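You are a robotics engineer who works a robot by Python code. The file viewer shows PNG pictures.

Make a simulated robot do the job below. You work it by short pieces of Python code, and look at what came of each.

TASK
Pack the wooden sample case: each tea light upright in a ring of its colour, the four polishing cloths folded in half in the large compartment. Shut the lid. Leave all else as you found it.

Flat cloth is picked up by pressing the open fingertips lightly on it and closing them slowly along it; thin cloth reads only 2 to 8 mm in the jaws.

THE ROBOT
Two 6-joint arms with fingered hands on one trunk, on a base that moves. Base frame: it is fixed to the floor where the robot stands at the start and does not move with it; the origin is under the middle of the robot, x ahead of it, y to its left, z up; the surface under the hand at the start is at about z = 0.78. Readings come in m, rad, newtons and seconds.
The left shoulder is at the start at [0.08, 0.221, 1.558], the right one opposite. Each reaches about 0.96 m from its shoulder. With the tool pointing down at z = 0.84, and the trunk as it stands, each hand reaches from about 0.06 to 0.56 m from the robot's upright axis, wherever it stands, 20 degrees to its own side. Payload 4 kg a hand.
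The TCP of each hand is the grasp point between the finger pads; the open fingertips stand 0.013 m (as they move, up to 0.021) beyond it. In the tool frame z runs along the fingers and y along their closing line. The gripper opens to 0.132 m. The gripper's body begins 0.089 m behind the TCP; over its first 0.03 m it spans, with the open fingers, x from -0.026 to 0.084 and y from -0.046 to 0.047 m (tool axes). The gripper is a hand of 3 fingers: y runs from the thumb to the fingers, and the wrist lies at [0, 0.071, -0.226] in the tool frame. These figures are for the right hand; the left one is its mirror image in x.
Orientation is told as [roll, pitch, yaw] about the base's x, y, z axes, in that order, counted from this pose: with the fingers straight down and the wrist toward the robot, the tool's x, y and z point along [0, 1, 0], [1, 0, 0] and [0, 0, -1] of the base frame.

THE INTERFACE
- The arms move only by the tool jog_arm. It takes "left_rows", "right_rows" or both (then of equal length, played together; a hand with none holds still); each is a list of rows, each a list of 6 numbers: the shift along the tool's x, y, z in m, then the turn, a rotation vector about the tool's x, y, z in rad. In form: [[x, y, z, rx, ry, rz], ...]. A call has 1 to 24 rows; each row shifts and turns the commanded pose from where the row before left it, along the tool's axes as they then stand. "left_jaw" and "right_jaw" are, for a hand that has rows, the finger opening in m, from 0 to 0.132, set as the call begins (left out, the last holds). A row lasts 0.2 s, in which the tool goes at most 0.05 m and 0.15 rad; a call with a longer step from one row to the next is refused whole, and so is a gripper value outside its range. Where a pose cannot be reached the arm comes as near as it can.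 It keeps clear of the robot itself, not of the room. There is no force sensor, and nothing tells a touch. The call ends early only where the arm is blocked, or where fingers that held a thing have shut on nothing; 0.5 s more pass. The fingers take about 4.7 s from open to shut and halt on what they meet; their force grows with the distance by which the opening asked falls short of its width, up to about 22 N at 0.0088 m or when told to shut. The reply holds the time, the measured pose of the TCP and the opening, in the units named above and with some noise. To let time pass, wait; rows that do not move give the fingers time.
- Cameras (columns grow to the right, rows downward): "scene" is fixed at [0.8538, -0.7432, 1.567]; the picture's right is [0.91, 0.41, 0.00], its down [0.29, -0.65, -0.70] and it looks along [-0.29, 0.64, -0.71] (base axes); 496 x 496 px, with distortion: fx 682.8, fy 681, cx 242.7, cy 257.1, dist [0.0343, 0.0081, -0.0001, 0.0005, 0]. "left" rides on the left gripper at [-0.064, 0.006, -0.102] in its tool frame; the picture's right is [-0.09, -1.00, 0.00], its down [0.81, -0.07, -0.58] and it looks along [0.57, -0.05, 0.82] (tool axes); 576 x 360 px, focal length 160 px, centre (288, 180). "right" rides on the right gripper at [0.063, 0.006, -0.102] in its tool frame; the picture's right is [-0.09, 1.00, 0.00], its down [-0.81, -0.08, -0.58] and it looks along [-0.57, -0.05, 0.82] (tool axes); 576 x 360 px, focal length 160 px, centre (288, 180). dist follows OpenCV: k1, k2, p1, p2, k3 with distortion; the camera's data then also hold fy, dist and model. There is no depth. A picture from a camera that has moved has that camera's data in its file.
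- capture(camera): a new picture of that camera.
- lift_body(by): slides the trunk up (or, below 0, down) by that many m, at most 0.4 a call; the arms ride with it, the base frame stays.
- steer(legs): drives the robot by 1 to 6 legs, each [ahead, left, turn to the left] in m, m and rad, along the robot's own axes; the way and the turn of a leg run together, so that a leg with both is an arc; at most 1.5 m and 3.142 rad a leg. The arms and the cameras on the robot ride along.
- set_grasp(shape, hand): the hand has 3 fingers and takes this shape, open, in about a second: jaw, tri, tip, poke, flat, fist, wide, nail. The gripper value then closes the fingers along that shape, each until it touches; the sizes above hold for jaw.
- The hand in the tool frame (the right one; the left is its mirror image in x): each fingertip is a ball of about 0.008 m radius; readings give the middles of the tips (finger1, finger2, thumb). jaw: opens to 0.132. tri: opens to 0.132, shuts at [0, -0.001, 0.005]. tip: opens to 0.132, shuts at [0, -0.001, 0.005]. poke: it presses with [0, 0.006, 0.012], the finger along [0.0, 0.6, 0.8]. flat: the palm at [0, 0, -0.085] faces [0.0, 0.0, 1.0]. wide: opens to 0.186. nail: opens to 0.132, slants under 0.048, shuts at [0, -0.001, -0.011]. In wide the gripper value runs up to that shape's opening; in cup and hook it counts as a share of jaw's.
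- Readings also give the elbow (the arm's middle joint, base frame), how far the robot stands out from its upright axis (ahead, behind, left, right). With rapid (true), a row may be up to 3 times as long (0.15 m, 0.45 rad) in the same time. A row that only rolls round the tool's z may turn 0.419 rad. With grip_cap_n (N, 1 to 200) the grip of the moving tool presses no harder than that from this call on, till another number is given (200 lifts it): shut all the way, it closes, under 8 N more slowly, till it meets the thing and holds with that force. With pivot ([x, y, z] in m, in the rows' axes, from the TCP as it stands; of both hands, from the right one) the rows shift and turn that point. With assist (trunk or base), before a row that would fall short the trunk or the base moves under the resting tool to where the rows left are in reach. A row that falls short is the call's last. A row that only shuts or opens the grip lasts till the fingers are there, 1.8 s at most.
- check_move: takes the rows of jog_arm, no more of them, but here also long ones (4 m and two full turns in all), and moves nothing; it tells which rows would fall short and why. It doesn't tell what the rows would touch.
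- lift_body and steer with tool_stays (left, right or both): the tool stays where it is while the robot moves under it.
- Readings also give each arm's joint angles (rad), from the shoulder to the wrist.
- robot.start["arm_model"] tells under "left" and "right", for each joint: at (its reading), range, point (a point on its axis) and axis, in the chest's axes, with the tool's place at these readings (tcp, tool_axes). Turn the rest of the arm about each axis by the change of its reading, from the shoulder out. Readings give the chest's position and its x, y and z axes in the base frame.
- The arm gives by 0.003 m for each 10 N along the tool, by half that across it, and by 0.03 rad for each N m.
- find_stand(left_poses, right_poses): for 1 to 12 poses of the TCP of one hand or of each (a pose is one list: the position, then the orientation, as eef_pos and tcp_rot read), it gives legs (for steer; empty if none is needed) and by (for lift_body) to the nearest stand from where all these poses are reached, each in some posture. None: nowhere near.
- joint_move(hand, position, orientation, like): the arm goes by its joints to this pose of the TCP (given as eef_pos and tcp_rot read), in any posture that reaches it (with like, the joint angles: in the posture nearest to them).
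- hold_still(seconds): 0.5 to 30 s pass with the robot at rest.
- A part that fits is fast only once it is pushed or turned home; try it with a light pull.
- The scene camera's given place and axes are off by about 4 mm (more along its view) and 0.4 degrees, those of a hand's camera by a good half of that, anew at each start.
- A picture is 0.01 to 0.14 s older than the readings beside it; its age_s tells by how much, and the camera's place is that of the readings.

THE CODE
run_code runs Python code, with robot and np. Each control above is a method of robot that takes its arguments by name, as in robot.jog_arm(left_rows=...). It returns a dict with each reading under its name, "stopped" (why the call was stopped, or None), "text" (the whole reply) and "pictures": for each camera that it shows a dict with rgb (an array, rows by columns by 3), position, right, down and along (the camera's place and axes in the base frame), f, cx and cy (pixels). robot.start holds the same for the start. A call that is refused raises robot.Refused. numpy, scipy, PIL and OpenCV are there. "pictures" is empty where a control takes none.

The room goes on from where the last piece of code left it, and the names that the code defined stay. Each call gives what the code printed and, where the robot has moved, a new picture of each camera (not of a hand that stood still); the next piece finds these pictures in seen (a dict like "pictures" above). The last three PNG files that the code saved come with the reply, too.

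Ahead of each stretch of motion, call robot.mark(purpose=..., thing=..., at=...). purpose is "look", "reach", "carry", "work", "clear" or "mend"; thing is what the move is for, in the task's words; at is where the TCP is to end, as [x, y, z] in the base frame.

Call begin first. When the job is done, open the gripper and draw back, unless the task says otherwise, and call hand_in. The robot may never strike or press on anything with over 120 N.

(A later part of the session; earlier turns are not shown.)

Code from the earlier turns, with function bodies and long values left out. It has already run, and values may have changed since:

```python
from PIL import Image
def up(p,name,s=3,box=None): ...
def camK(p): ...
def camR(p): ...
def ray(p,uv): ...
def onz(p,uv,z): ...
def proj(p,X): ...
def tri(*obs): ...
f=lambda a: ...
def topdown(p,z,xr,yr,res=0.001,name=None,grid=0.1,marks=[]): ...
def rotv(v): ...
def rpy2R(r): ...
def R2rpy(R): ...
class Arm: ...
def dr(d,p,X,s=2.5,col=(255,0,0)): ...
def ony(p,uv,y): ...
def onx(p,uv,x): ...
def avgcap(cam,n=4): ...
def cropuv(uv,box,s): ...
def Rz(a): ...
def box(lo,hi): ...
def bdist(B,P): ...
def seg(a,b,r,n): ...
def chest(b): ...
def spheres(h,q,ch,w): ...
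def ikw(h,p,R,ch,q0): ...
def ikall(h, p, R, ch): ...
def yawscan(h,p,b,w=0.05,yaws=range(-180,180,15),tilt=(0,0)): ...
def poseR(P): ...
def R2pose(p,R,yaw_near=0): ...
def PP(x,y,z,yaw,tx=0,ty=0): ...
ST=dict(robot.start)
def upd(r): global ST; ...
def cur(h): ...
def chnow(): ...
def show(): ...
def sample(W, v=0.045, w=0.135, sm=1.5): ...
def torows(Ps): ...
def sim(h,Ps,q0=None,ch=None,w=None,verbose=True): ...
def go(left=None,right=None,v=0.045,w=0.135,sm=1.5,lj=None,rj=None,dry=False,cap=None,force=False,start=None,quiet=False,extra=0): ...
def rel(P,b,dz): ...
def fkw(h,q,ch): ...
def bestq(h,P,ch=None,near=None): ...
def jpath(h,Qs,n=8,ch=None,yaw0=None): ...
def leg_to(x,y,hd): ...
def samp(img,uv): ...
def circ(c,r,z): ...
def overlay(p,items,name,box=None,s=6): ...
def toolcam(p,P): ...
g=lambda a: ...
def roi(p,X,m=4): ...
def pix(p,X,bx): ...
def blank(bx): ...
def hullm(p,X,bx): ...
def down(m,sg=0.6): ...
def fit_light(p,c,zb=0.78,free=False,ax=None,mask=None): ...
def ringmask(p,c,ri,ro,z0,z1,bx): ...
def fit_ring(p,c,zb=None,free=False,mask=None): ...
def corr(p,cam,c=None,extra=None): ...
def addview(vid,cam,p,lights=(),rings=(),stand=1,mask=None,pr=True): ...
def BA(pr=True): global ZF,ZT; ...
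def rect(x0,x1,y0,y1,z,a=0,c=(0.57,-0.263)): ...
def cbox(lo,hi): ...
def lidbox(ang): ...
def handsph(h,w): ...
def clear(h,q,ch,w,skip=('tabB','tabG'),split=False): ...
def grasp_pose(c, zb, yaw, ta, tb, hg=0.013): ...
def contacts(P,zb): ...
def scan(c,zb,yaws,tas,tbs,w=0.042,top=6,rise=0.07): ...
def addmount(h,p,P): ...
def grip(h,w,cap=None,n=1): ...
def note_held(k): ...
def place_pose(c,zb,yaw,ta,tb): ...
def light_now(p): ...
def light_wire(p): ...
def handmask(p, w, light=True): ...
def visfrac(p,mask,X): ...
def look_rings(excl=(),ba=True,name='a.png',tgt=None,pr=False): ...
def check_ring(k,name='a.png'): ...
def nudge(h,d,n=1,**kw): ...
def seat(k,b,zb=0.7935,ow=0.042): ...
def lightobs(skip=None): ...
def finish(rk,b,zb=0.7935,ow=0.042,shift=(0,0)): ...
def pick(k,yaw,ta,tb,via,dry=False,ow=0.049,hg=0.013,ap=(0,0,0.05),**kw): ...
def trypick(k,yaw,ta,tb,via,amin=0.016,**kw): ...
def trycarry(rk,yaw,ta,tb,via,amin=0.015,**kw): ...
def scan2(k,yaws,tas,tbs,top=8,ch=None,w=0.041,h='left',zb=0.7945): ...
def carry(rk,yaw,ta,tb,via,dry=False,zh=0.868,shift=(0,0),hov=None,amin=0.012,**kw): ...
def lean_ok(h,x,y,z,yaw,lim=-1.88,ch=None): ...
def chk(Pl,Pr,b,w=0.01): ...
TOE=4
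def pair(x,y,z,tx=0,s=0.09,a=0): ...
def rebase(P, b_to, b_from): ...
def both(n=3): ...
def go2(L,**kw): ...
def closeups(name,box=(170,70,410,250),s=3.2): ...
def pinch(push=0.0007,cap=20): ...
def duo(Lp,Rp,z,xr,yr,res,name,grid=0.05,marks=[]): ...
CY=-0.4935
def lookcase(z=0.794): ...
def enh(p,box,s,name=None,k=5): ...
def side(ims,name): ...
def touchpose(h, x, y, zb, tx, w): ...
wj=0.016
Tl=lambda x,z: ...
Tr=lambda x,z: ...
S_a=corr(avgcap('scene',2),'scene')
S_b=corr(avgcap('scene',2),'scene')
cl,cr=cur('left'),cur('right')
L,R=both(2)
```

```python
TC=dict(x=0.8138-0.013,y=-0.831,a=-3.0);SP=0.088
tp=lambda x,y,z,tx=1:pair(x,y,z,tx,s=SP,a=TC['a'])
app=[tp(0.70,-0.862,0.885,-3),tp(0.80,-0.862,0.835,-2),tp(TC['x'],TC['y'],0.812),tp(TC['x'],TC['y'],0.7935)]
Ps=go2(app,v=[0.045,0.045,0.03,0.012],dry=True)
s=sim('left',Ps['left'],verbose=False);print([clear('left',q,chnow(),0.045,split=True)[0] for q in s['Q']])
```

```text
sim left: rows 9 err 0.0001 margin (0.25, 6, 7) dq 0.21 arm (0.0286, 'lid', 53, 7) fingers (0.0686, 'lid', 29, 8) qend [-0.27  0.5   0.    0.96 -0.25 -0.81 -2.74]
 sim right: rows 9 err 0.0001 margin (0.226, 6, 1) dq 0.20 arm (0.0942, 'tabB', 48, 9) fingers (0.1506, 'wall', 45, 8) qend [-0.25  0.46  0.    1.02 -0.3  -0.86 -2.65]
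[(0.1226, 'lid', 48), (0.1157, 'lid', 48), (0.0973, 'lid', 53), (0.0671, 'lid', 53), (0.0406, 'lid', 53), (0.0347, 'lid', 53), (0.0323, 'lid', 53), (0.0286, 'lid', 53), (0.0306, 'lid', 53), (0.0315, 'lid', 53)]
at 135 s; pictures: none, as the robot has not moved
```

```python
go2(app,v=[0.045,0.045,0.03,0.012]);show()
zl,zr=cur('left')[2],cur('right')[2]
if max(zl,zr)<0.7962 and min(zl,zr)>0.7925:
    robot.mark(purpose="work",thing="teal polishing cloth",at=[float(v) for v in app[-1][0][:3]])
    pinch();print(ST['left_fingertips'],ST['right_fingertips'])
    L,R=closeups('a.png',(240,110,350,220),6);duo(L,R,0.783,(0.65,0.98),(-1.0,-0.66),0.0005,'b.png')
```

```text
sim left: rows 9 err 0.0001 margin (0.25, 6, 7) dq 0.21 arm (0.0286, 'lid', 53, 7) fingers (0.0686, 'lid', 29, 8) qend [-0.27  0.5   0.    0.96 -0.25 -0.81 -2.74]
 sim right: rows 9 err 0.0001 margin (0.226, 6, 1) dq 0.20 arm (0.0942, 'tabB', 48, 9) fingers (0.1506, 'wall', 45, 8) qend [-0.25  0.46  0.    1.02 -0.3  -0.86 -2.65]
  off left [ 0.6 -2.   1.6  0.1 -3.4 -0.8]
  off right [ 1.2 -1.6  1.5 -3.4 -5.8 -2.6]
t 137.5 stopped None base [0.1307, -0.821, -0.012] chest [0.1337, -0.8198, 1.4104]
  left [ 0.806  -0.7451  0.7951] [-179.     0.8   -0.1] w 0.045 q [-0.27  0.48  0.    0.98 -0.26 -0.82 -2.74]
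  right [ 0.7974 -0.9205  0.795 ] [172.8   0.7  -0.2] w 0.0447 q [-0.25  0.44  0.    1.04 -0.3  -0.86 -2.65]
t 142.1 stopped None base [0.1308, -0.821, -0.012] chest [0.1334, -0.8196, 1.4103]
  left [ 0.8066 -0.7452  0.7957] [-178.9    0.8    0. ] w 0.0016 q [-0.27  0.49  0.    0.98 -0.25 -0.82 -2.74]
  right [ 0.7965 -0.9198  0.7945] [172.9   0.9  -0.3] w 0.0075 q [-0.25  0.44  0.    1.04 -0.3  -0.86 -2.65]
[[-0.0127, 0.0142, 0.0019], [0.0121, 0.0062, 0.0055], [0.0005, -0.0055, 0.0036]] [[0.012, -0.0008, 0.0013], [-0.0123, -0.0025, 0.004], [-0.0003, -0.0146, 0.001]]
at 142 s; pictures: scene, right, left, a.png, b.png
```

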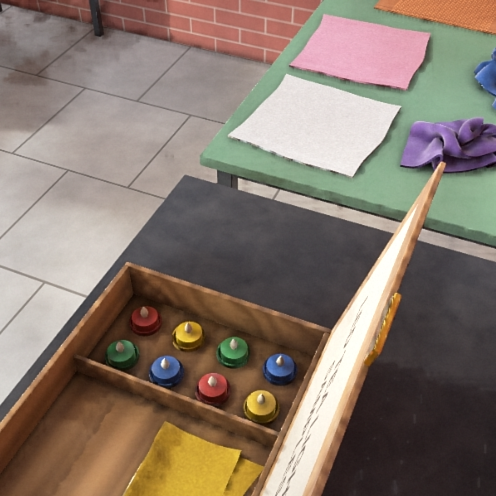

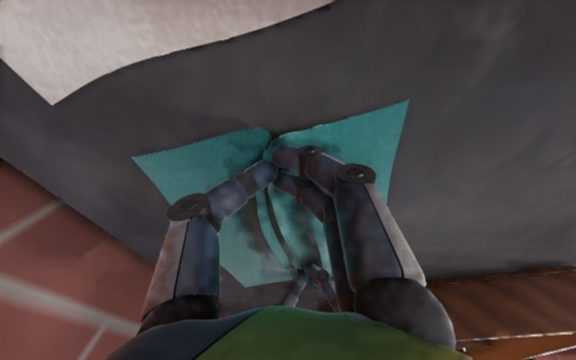

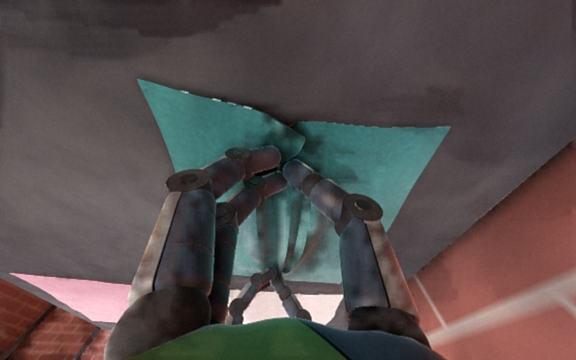

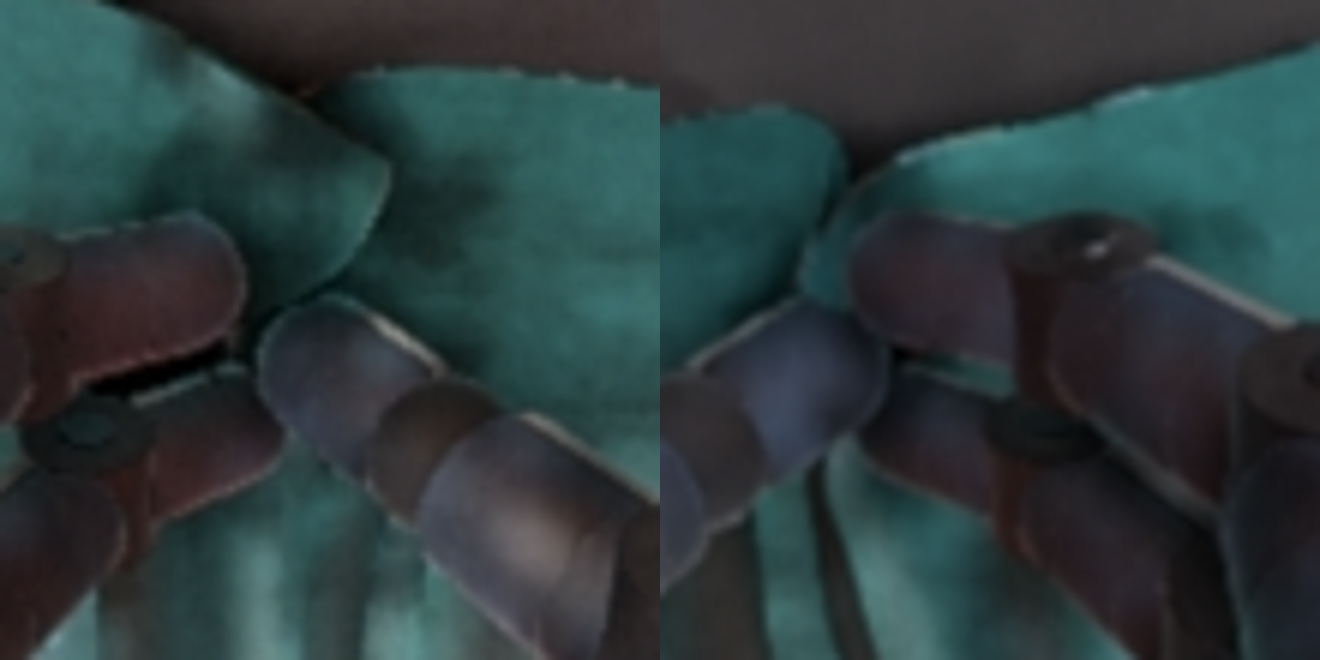

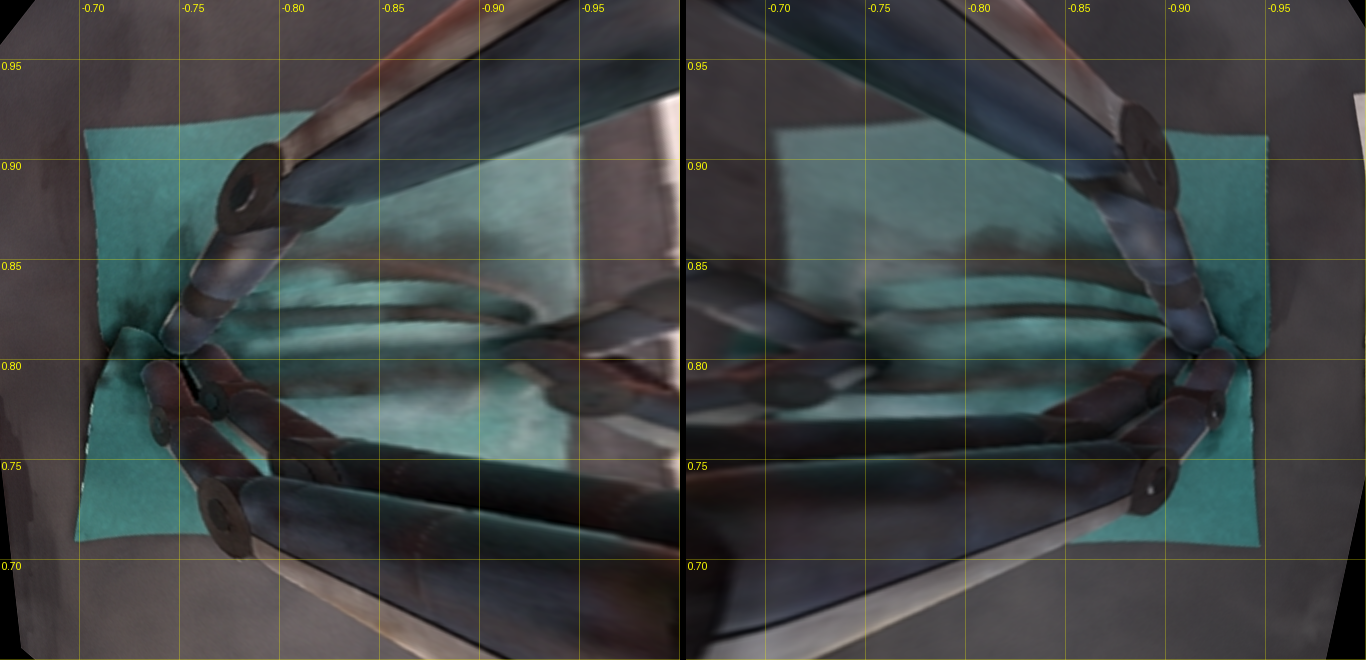

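```python
robot.mark(purpose="carry",thing="teal polishing cloth",at=[0.56,CY+0.088,0.812])
go2([tp(0.802,-0.842,0.835)],v=0.017);show()
L,R=closeups('a.png')
```

```text
sim left: rows 4 err 0.0000 margin (0.241, 6, 4) dq 0.05 arm (0.03, 'lid', 53, 4) fingers (0.0716, 'lid', 31, 0) qend [-0.28  0.48  0.    1.1  -0.24 -0.94 -2.76]
 sim right: rows 4 err 0.0001 margin (0.281, 6, 4) dq 0.06 arm (0.0952, 'tabB', 48, 0) fingers (0.1555, 'wall', 45, 4) qend [-0.23  0.43  0.    1.18 -0.26 -0.98 -2.72]
  off left [-1.2  0.6 -2.8  0.1 -0.4 -1.8]
  off right [ 0.1  0.8 -1.2 -1.4  0.2 -3.3]
t 144.4 stopped None base [0.1308, -0.821, -0.012] chest [0.1347, -0.8197, 1.4103]
  left [ 0.8054 -0.7535  0.8322] [-179.     1.    -0.2] w 0.0 q [-0.28  0.47  0.    1.11 -0.24 -0.94 -2.76]
  right [ 0.7975 -0.9291  0.8338] [172.9   1.   -0.2] w 0.007 q [-0.23  0.42  0.    1.19 -0.26 -0.98 -2.72]
at 144 s; pictures: scene, right, left, a.png
```

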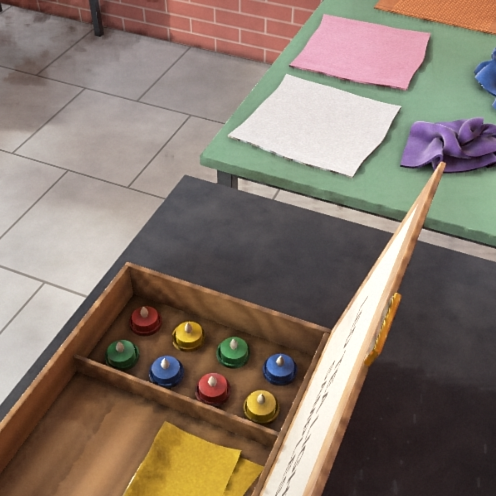

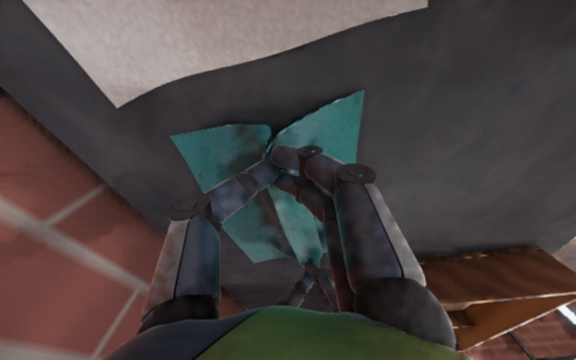

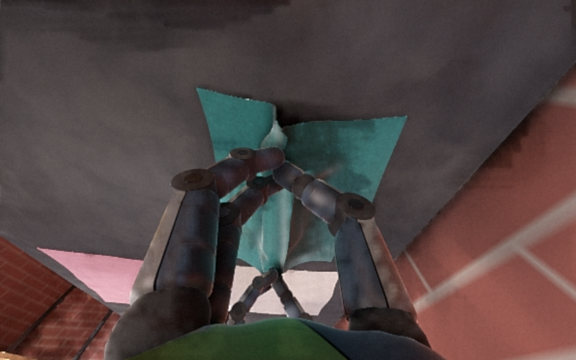

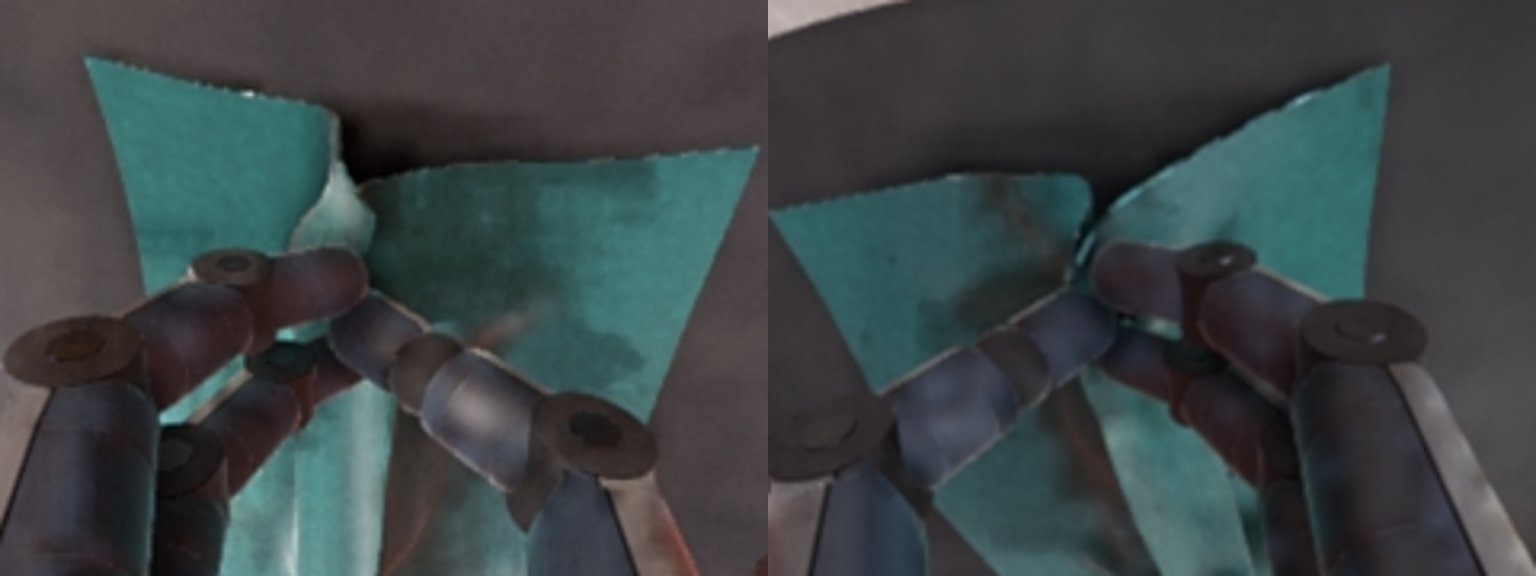

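```python
W=[tp(0.80,-0.858,0.90,0),pair(0.79,-0.862,0.955,-4,s=SP,a=-3),pair(0.68,-0.855,0.995,-4,s=SP,a=-1.5),pair(0.53,-0.828,1.0,0,s=SP,a=-0.7)]
Ps=go2(W,v=[0.03,0.03,0.035,0.035],sm=3,dry=True)
s=sim('left',Ps['left'],verbose=False);s2=sim('right',Ps['right'],verbose=False)
if s['arm']>0.018 and s['mg']>0.03 and s2['mg']>0.03:
    go2(W,v=[0.03,0.03,0.035,0.035],sm=3,quiet=True);show()
    L,R=both(1);side([overlay(L,[],None,(240,80,350,300),5),overlay(R,[],None,(230,80,340,300),5)],'a.png')
```

```text
sim left: rows 15 err 0.0001 margin (0.192, 3, 15) dq 0.13 arm (0.0291, 'lid', 53, 2) fingers (0.0777, 'lid', 31, 0) qend [-0.52 -0.09  0.    2.37 -0.36 -1.66 -2.71]
 sim right: rows 15 err 0.0001 margin (0.16, 6, 8) dq 0.12 arm (0.1345, 'tabB', 48, 0) fingers (0.1553, 'wall', 45, 0) qend [-0.49 -0.11  0.    2.39 -0.35 -1.66 -2.72]
t 147.8 stopped None base [0.1308, -0.821, -0.012] chest [0.133, -0.8197, 1.4103]
  left [ 0.5313 -0.7387  1.0014] [-176.7    0.2   -0.1] w 0.0 q [-0.52 -0.1   0.    2.38 -0.36 -1.66 -2.71]
  right [ 0.5283 -0.9159  1.0002] [175.2  -0.2   0.2] w 0.007 q [-0.5  -0.12  0.    2.39 -0.36 -1.65 -2.71]
at 148 s; pictures: scene, right, left, a.png
```

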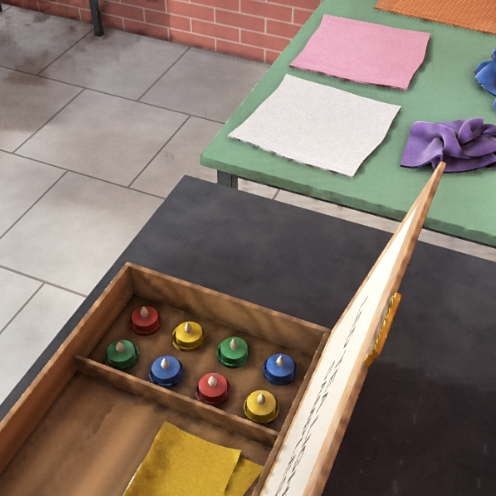

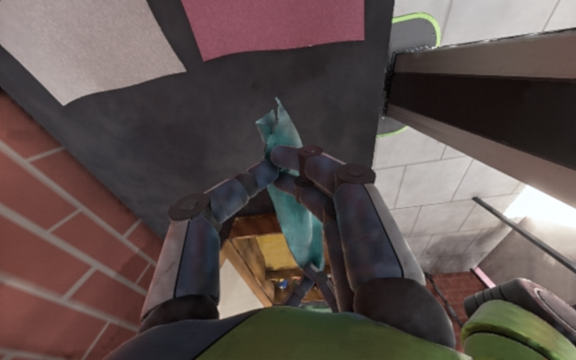

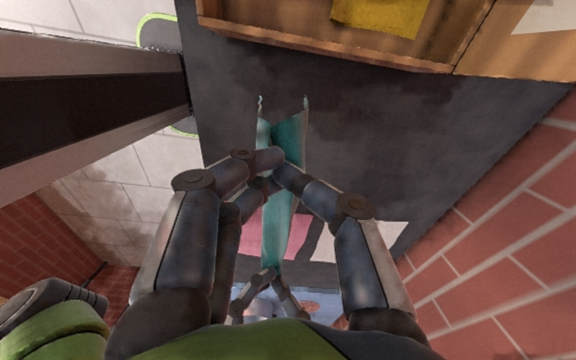

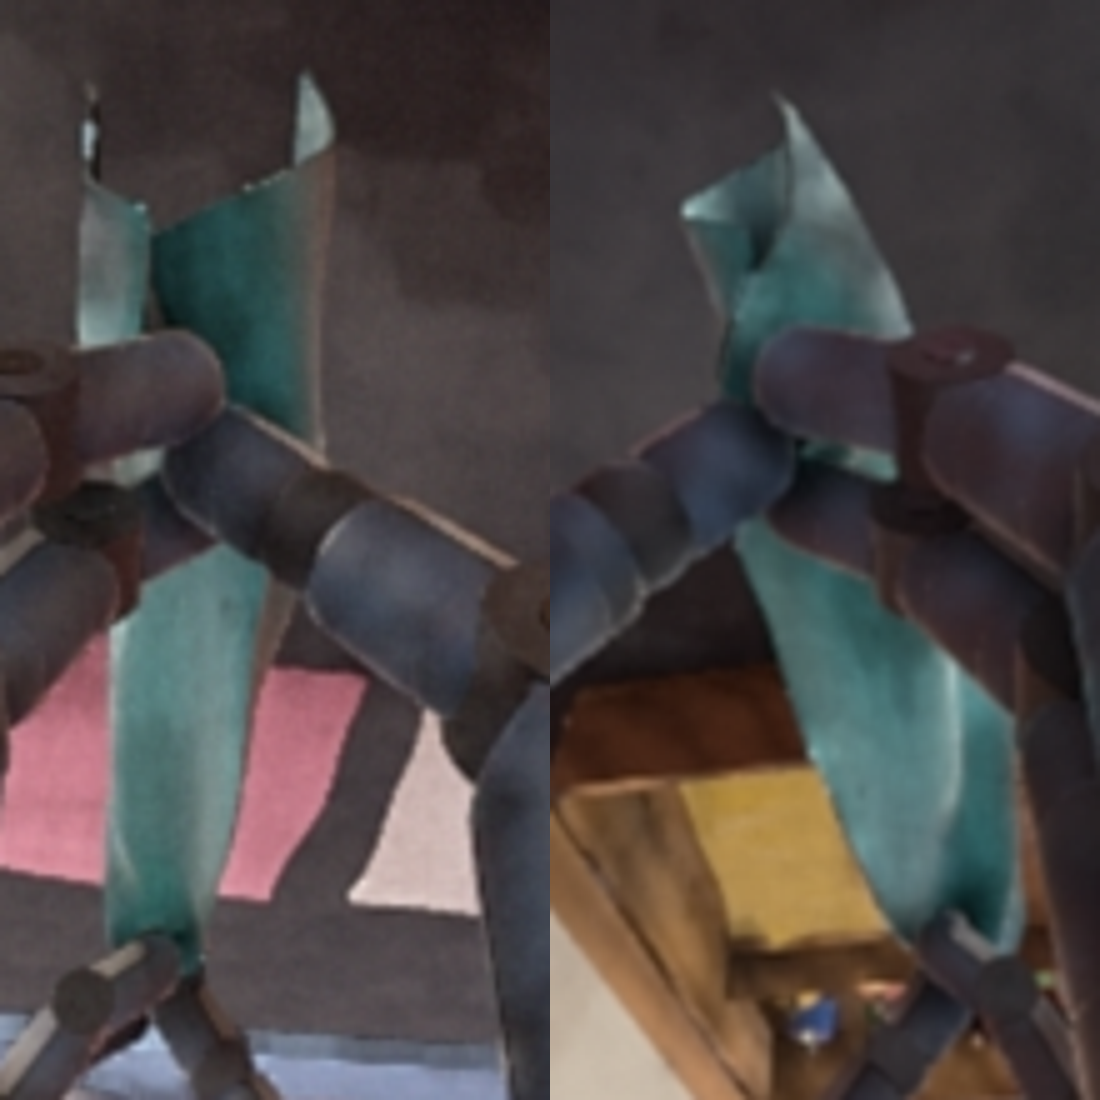

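```python
upd(robot.steer(legs=[leg_to(0.085,-0.487,0)]));show()
Sx=corr(robot.capture(camera='scene')['pictures']['scene'],'scene');up(Sx,'b.png',5,(0,260,200,496))
L,R=both(1);side([overlay(L,[],None,(240,80,350,300),5),overlay(R,[],None,(230,80,340,300),5)],'a.png')
```

```text
t 152.0 stopped None base [0.0849, -0.4912, 0.01] chest [0.0839, -0.4903, 1.4103]
  left [ 0.4812 -0.4034  1.0014] [-175.9    0.2   -0.2] w 0.0 q [-0.52 -0.09  0.    2.37 -0.36 -1.67 -2.71]
  right [ 0.4805 -0.5805  1.    ] [176.   -0.1   0.1] w 0.007 q [-0.5  -0.12  0.    2.39 -0.36 -1.66 -2.72]
at 153 s; pictures: scene, right, left, b.png, a.png
```

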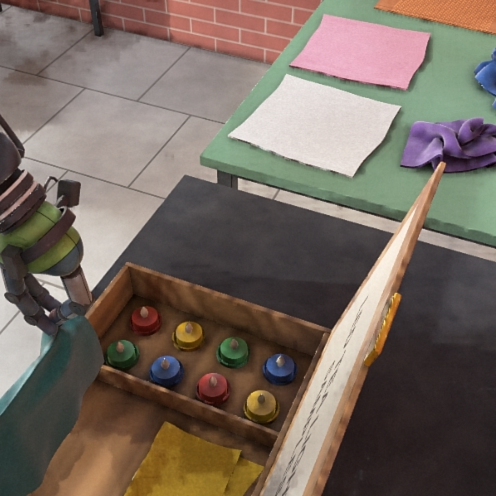

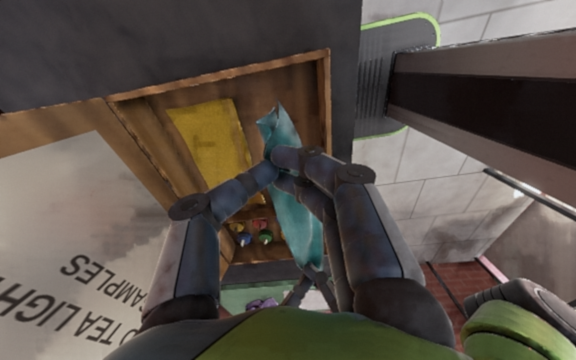

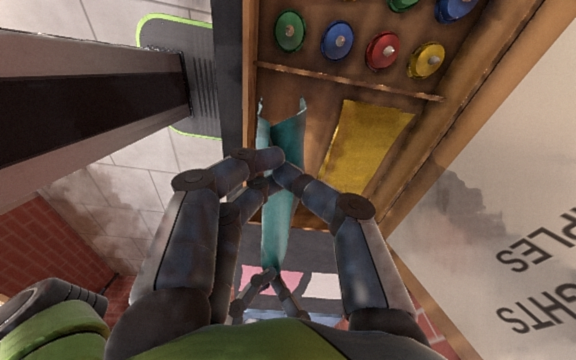

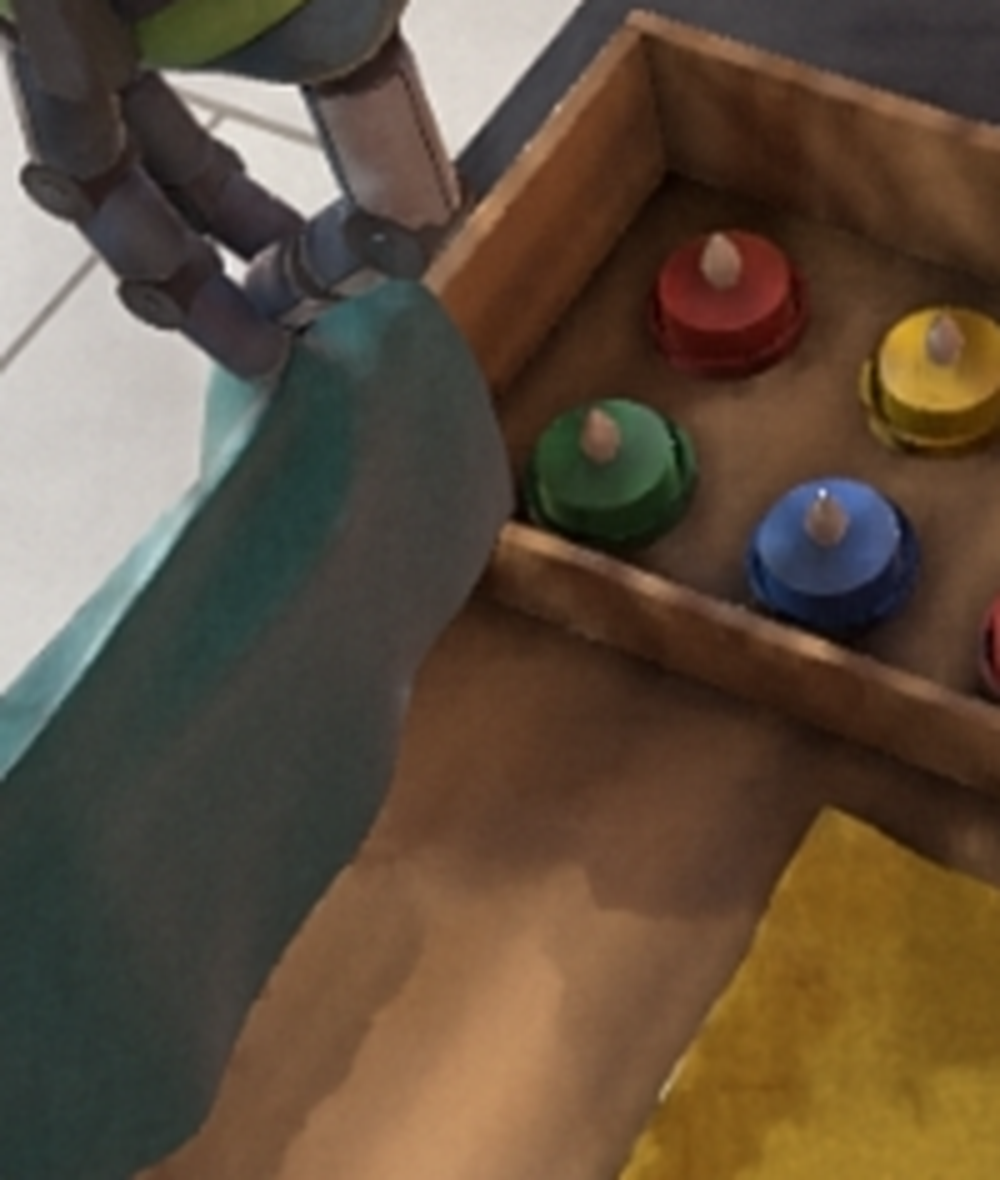

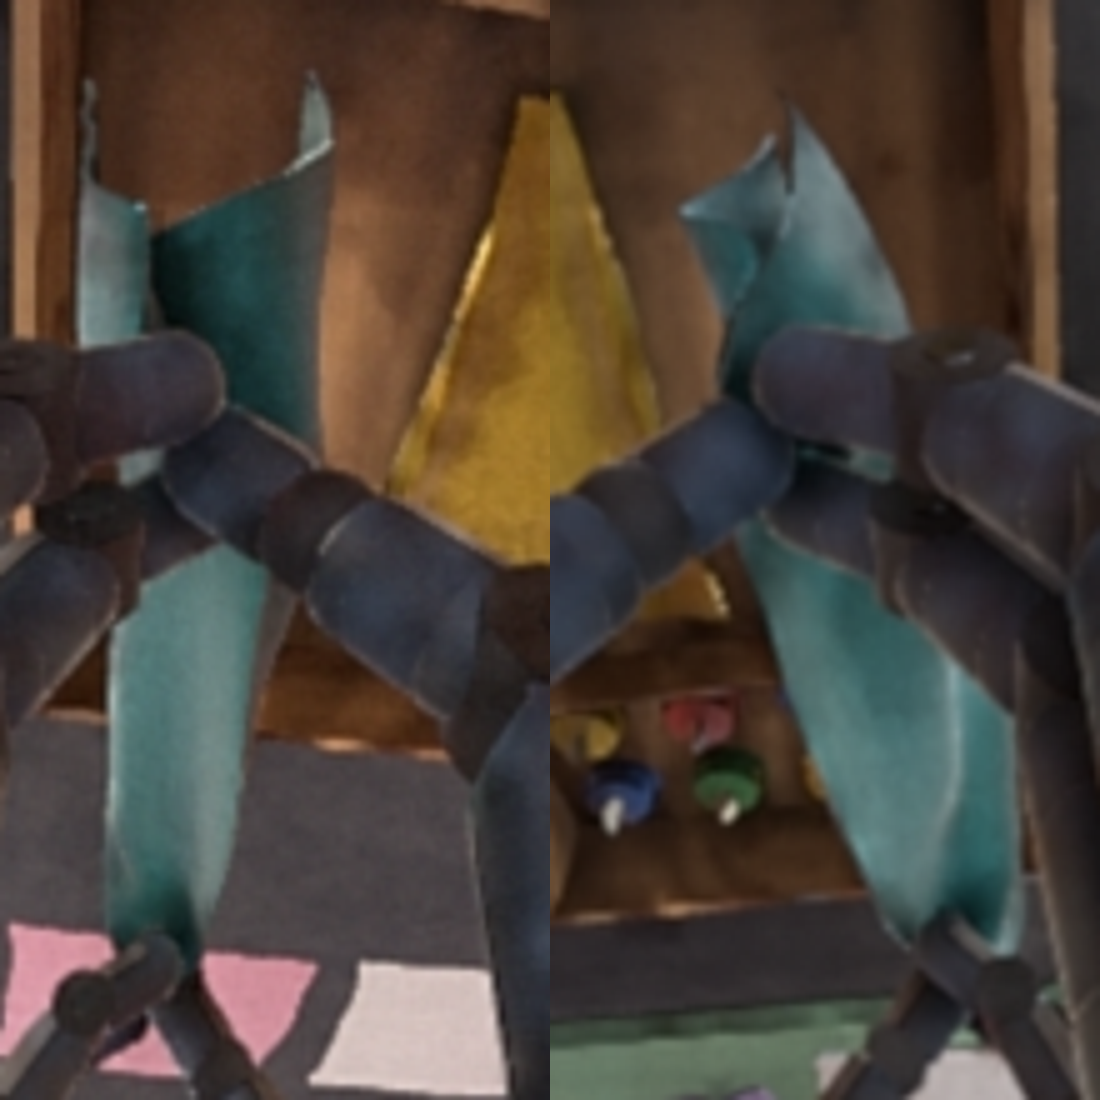

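```python
def layfront(s,dz=0,xe=0.573,a=0.4):
    return [pair(0.457,CY,0.96+dz,6,s,a),pair(0.443,CY,0.925+dz,10,s,a),pair(0.467,CY,0.906+dz,14,s,a),pair(0.54,CY,0.842+dz,26,s,a),pair(xe,CY,0.815+dz,30,s,a)]
W=layfront(SP);vv=[0.025,0.018,0.016,0.018,0.015]
Ps=go2(W,v=vv,sm=3,dry=True)
ck=robot.check_move(left_rows=torows(Ps['left'])[:24],right_rows=torows(Ps['right'])[:24])['text'];print(ck[:200])
if 'every row' in ck:
    robot.mark(purpose="carry",thing="teal polishing cloth",at=[float(v) for v in W[-1][0][:3]])
    go2(W,v=vv,sm=3,quiet=True);show();L,R,Sx=lookcase()
```

```text
sim left: rows 18 err 0.0002 margin (0.2, 3, 1) dq 0.09 arm (0.0612, 'cB', 48, 18) fingers (0.0442, 'div', 16, 16) qend [-0.3   0.29  0.    1.35 -0.09 -1.49 -2.78]
 sim right: rows 18 err 0.0002 margin (0.182, 3, 1) dq 0.09 arm (0.0476, 'cR', 53, 18) fingers (0.0432, 'cR', 0, 17) qend [-0.27  0.27  0.    1.37 -0.09 -1.49 -2.81]
every row is in reach
left fingertips at the last pose, as now bent (base frame): [[0.561, -0.394, 0.819], [0.565, -0.418, 0.811], [0.569, -0.405, 0.815]]
right fingertips at the last pose, as now ben
t 158.1 stopped None base [0.0849, -0.4907, 0.01] chest [0.0847, -0.4879, 1.4103]
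  left [ 0.5724 -0.4054  0.815 ] [-175.7   30.     0. ] w 0.0 q [-0.31  0.28  0.    1.36 -0.1  -1.49 -2.78]
  right [ 0.5734 -0.5797  0.8153] [176.3  30.1   0.4] w 0.0065 q [-0.28  0.26  0.    1.38 -0.1  -1.49 -2.81]
at 158 s; pictures: scene, right, left, a.png, b.png
```

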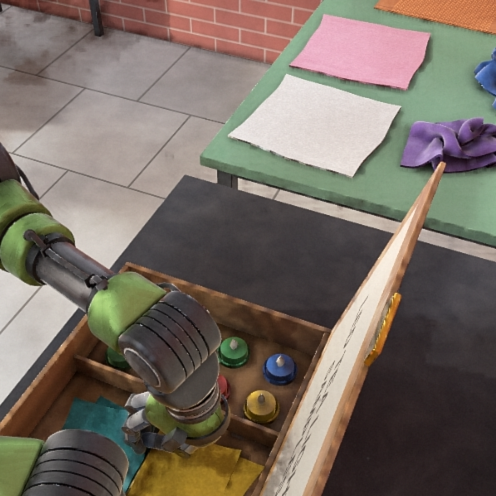

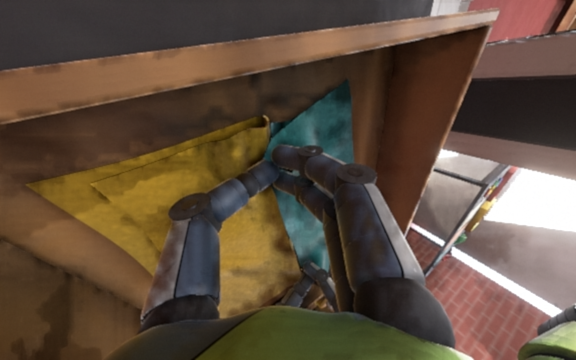

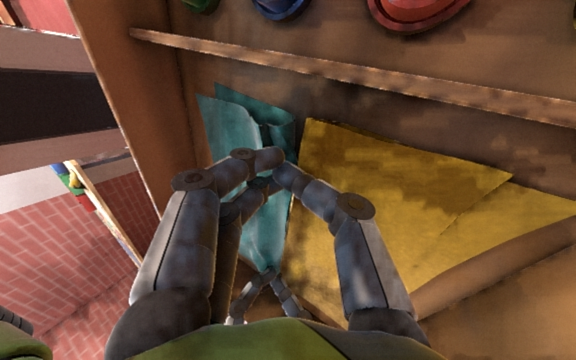

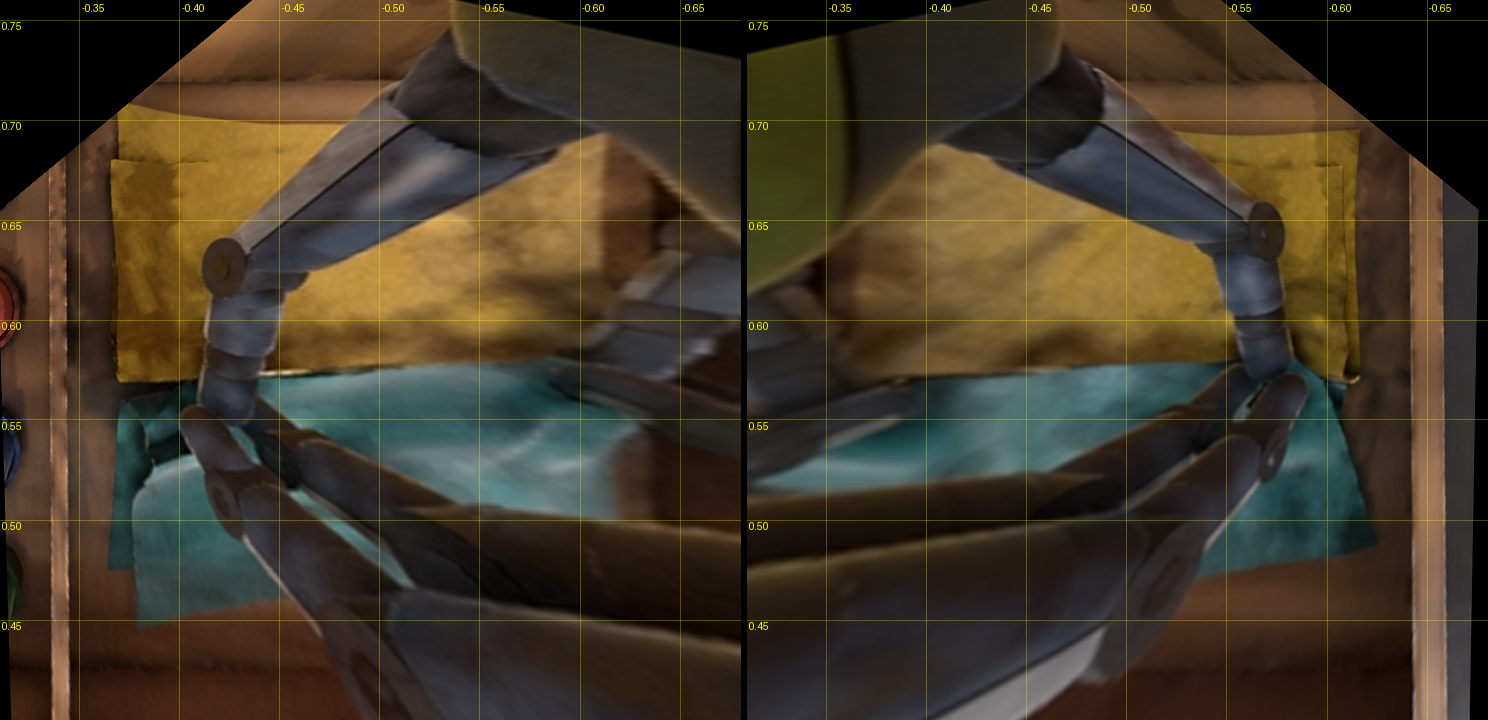

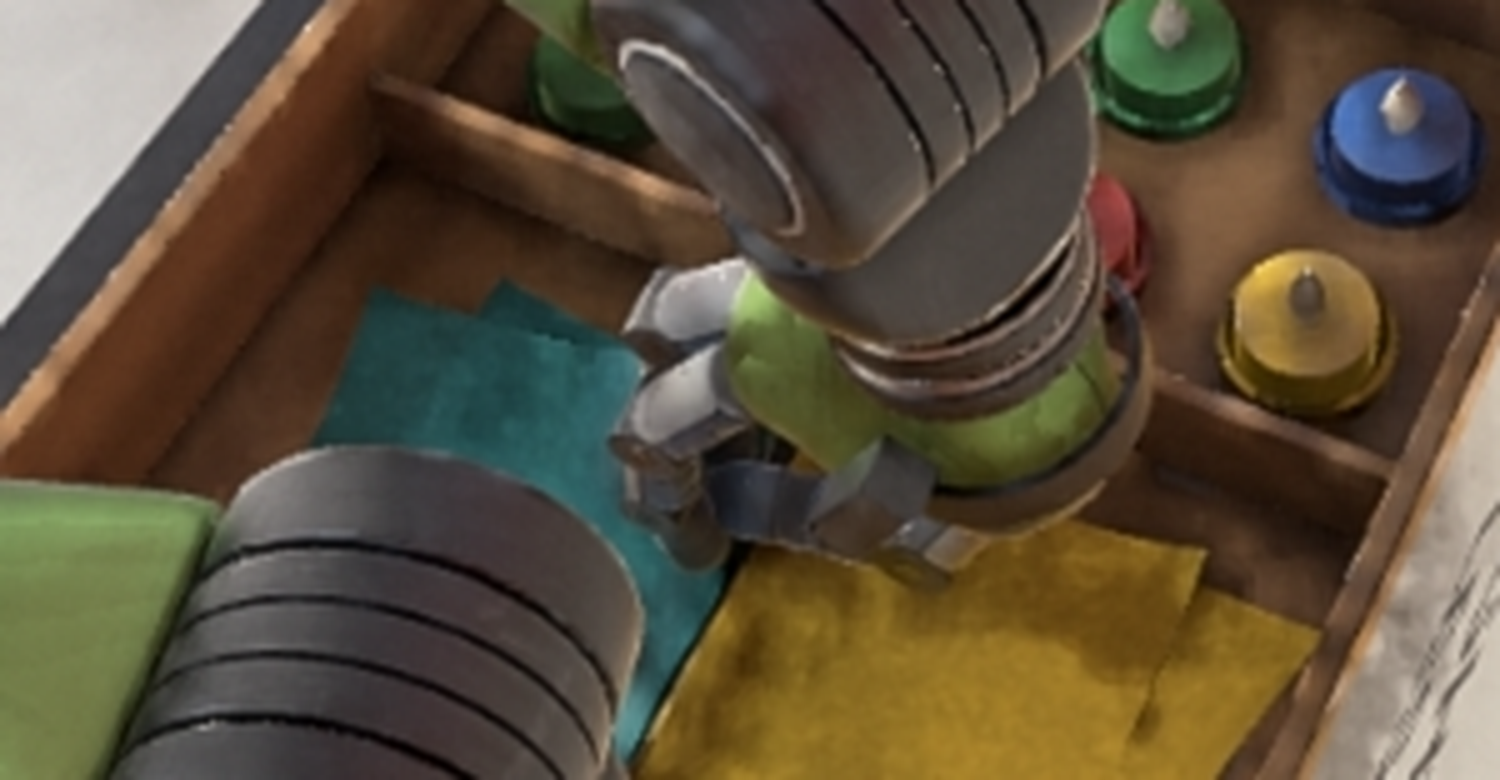

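```python
L,R=both(6)
def bright(p,box,s,gm=0.6):
    a=(np.clip(p['rgb'][box[1]:box[3],box[0]:box[2]].astype(float),0,255)/255)**gm*255
    return Image.fromarray(a.astype(np.uint8)).resize((int(a.shape[1]*s),int(a.shape[0]*s)),Image.BICUBIC)
side([bright(L,(185,70,315,290),5.5),bright(R,(245,70,375,290),5.5)],'a.png')
```

```text
at 158 s; pictures: a.png
```

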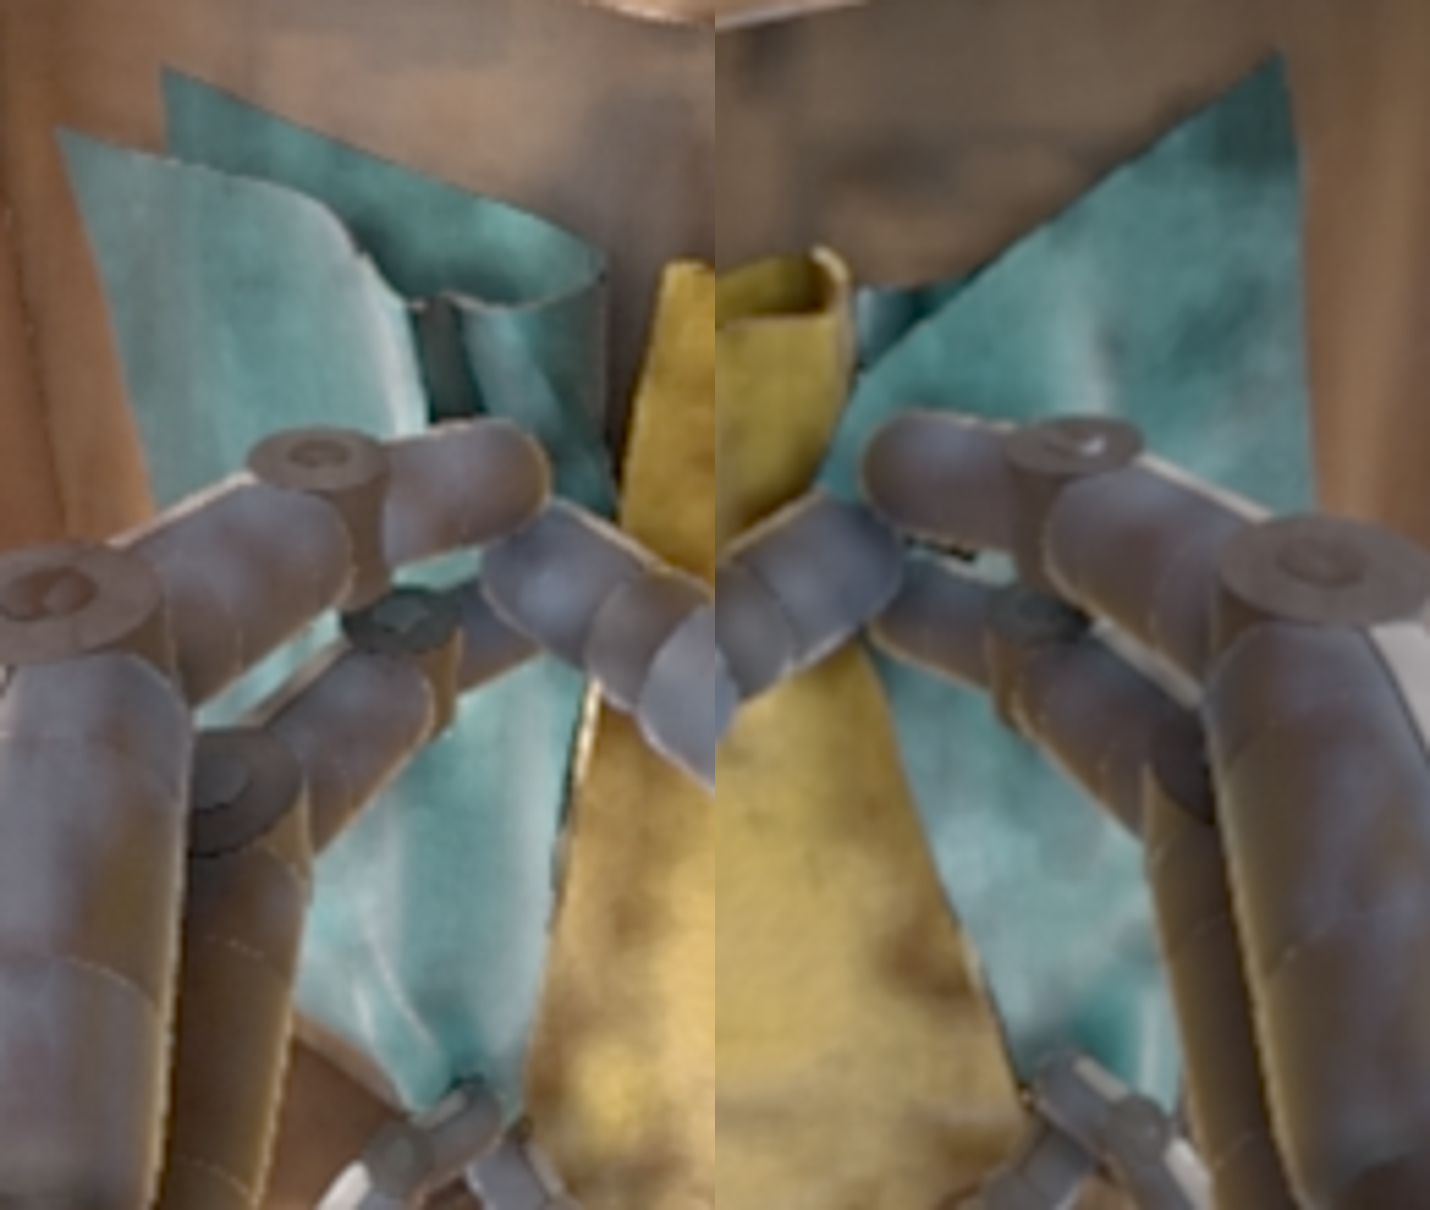

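```python
robot.mark(purpose="clear",thing="teal polishing cloth",at=[0.56,CY+0.088,0.91])
grip('both',0.026)
go2([pair(0.588,CY,0.838,28,SP,0.4),pair(0.57,CY,0.915,5,SP,0.4)],v=[0.02,0.04],lj=0.032,rj=0.032);show()
L,R,Sx=lookcase()
```

```text
grip [0.0283, 0.0255] None 159.5
 sim left: rows 6 err 0.0000 margin (0.22, 6, 2) dq 0.18 arm (0.0617, 'cB', 48, 0) fingers (0.0452, 'div', 16, 0) qend [-0.39  0.06  0.    1.94 -0.26 -1.45 -2.73]
 sim right: rows 6 err 0.0000 margin (0.186, 6, 2) dq 0.18 arm (0.0481, 'cR', 53, 0) fingers (0.0445, 'cR', 1, 2) qend [-0.34  0.04  0.    1.96 -0.24 -1.44 -2.77]
  off left [ 0.2  0.5 -0.5  3.8 -0.5  6.4]
  off right [ 0.1 -0.5 -0.3  0.2 -0.4 -6.1]
t 161.7 stopped None base [0.0849, -0.4907, 0.01] chest [0.0842, -0.4879, 1.4103]
  left [ 0.5696 -0.405   0.9145] [-175.4    5.     0.4] w 0.0325 q [-0.39  0.05  0.    1.95 -0.26 -1.44 -2.72]
  right [ 0.5707 -0.582   0.9147] [176.4   5.   -0.3] w 0.0315 q [-0.34  0.03  0.    1.97 -0.24 -1.44 -2.77]
at 162 s; pictures: scene, right, left, a.png, b.png
```

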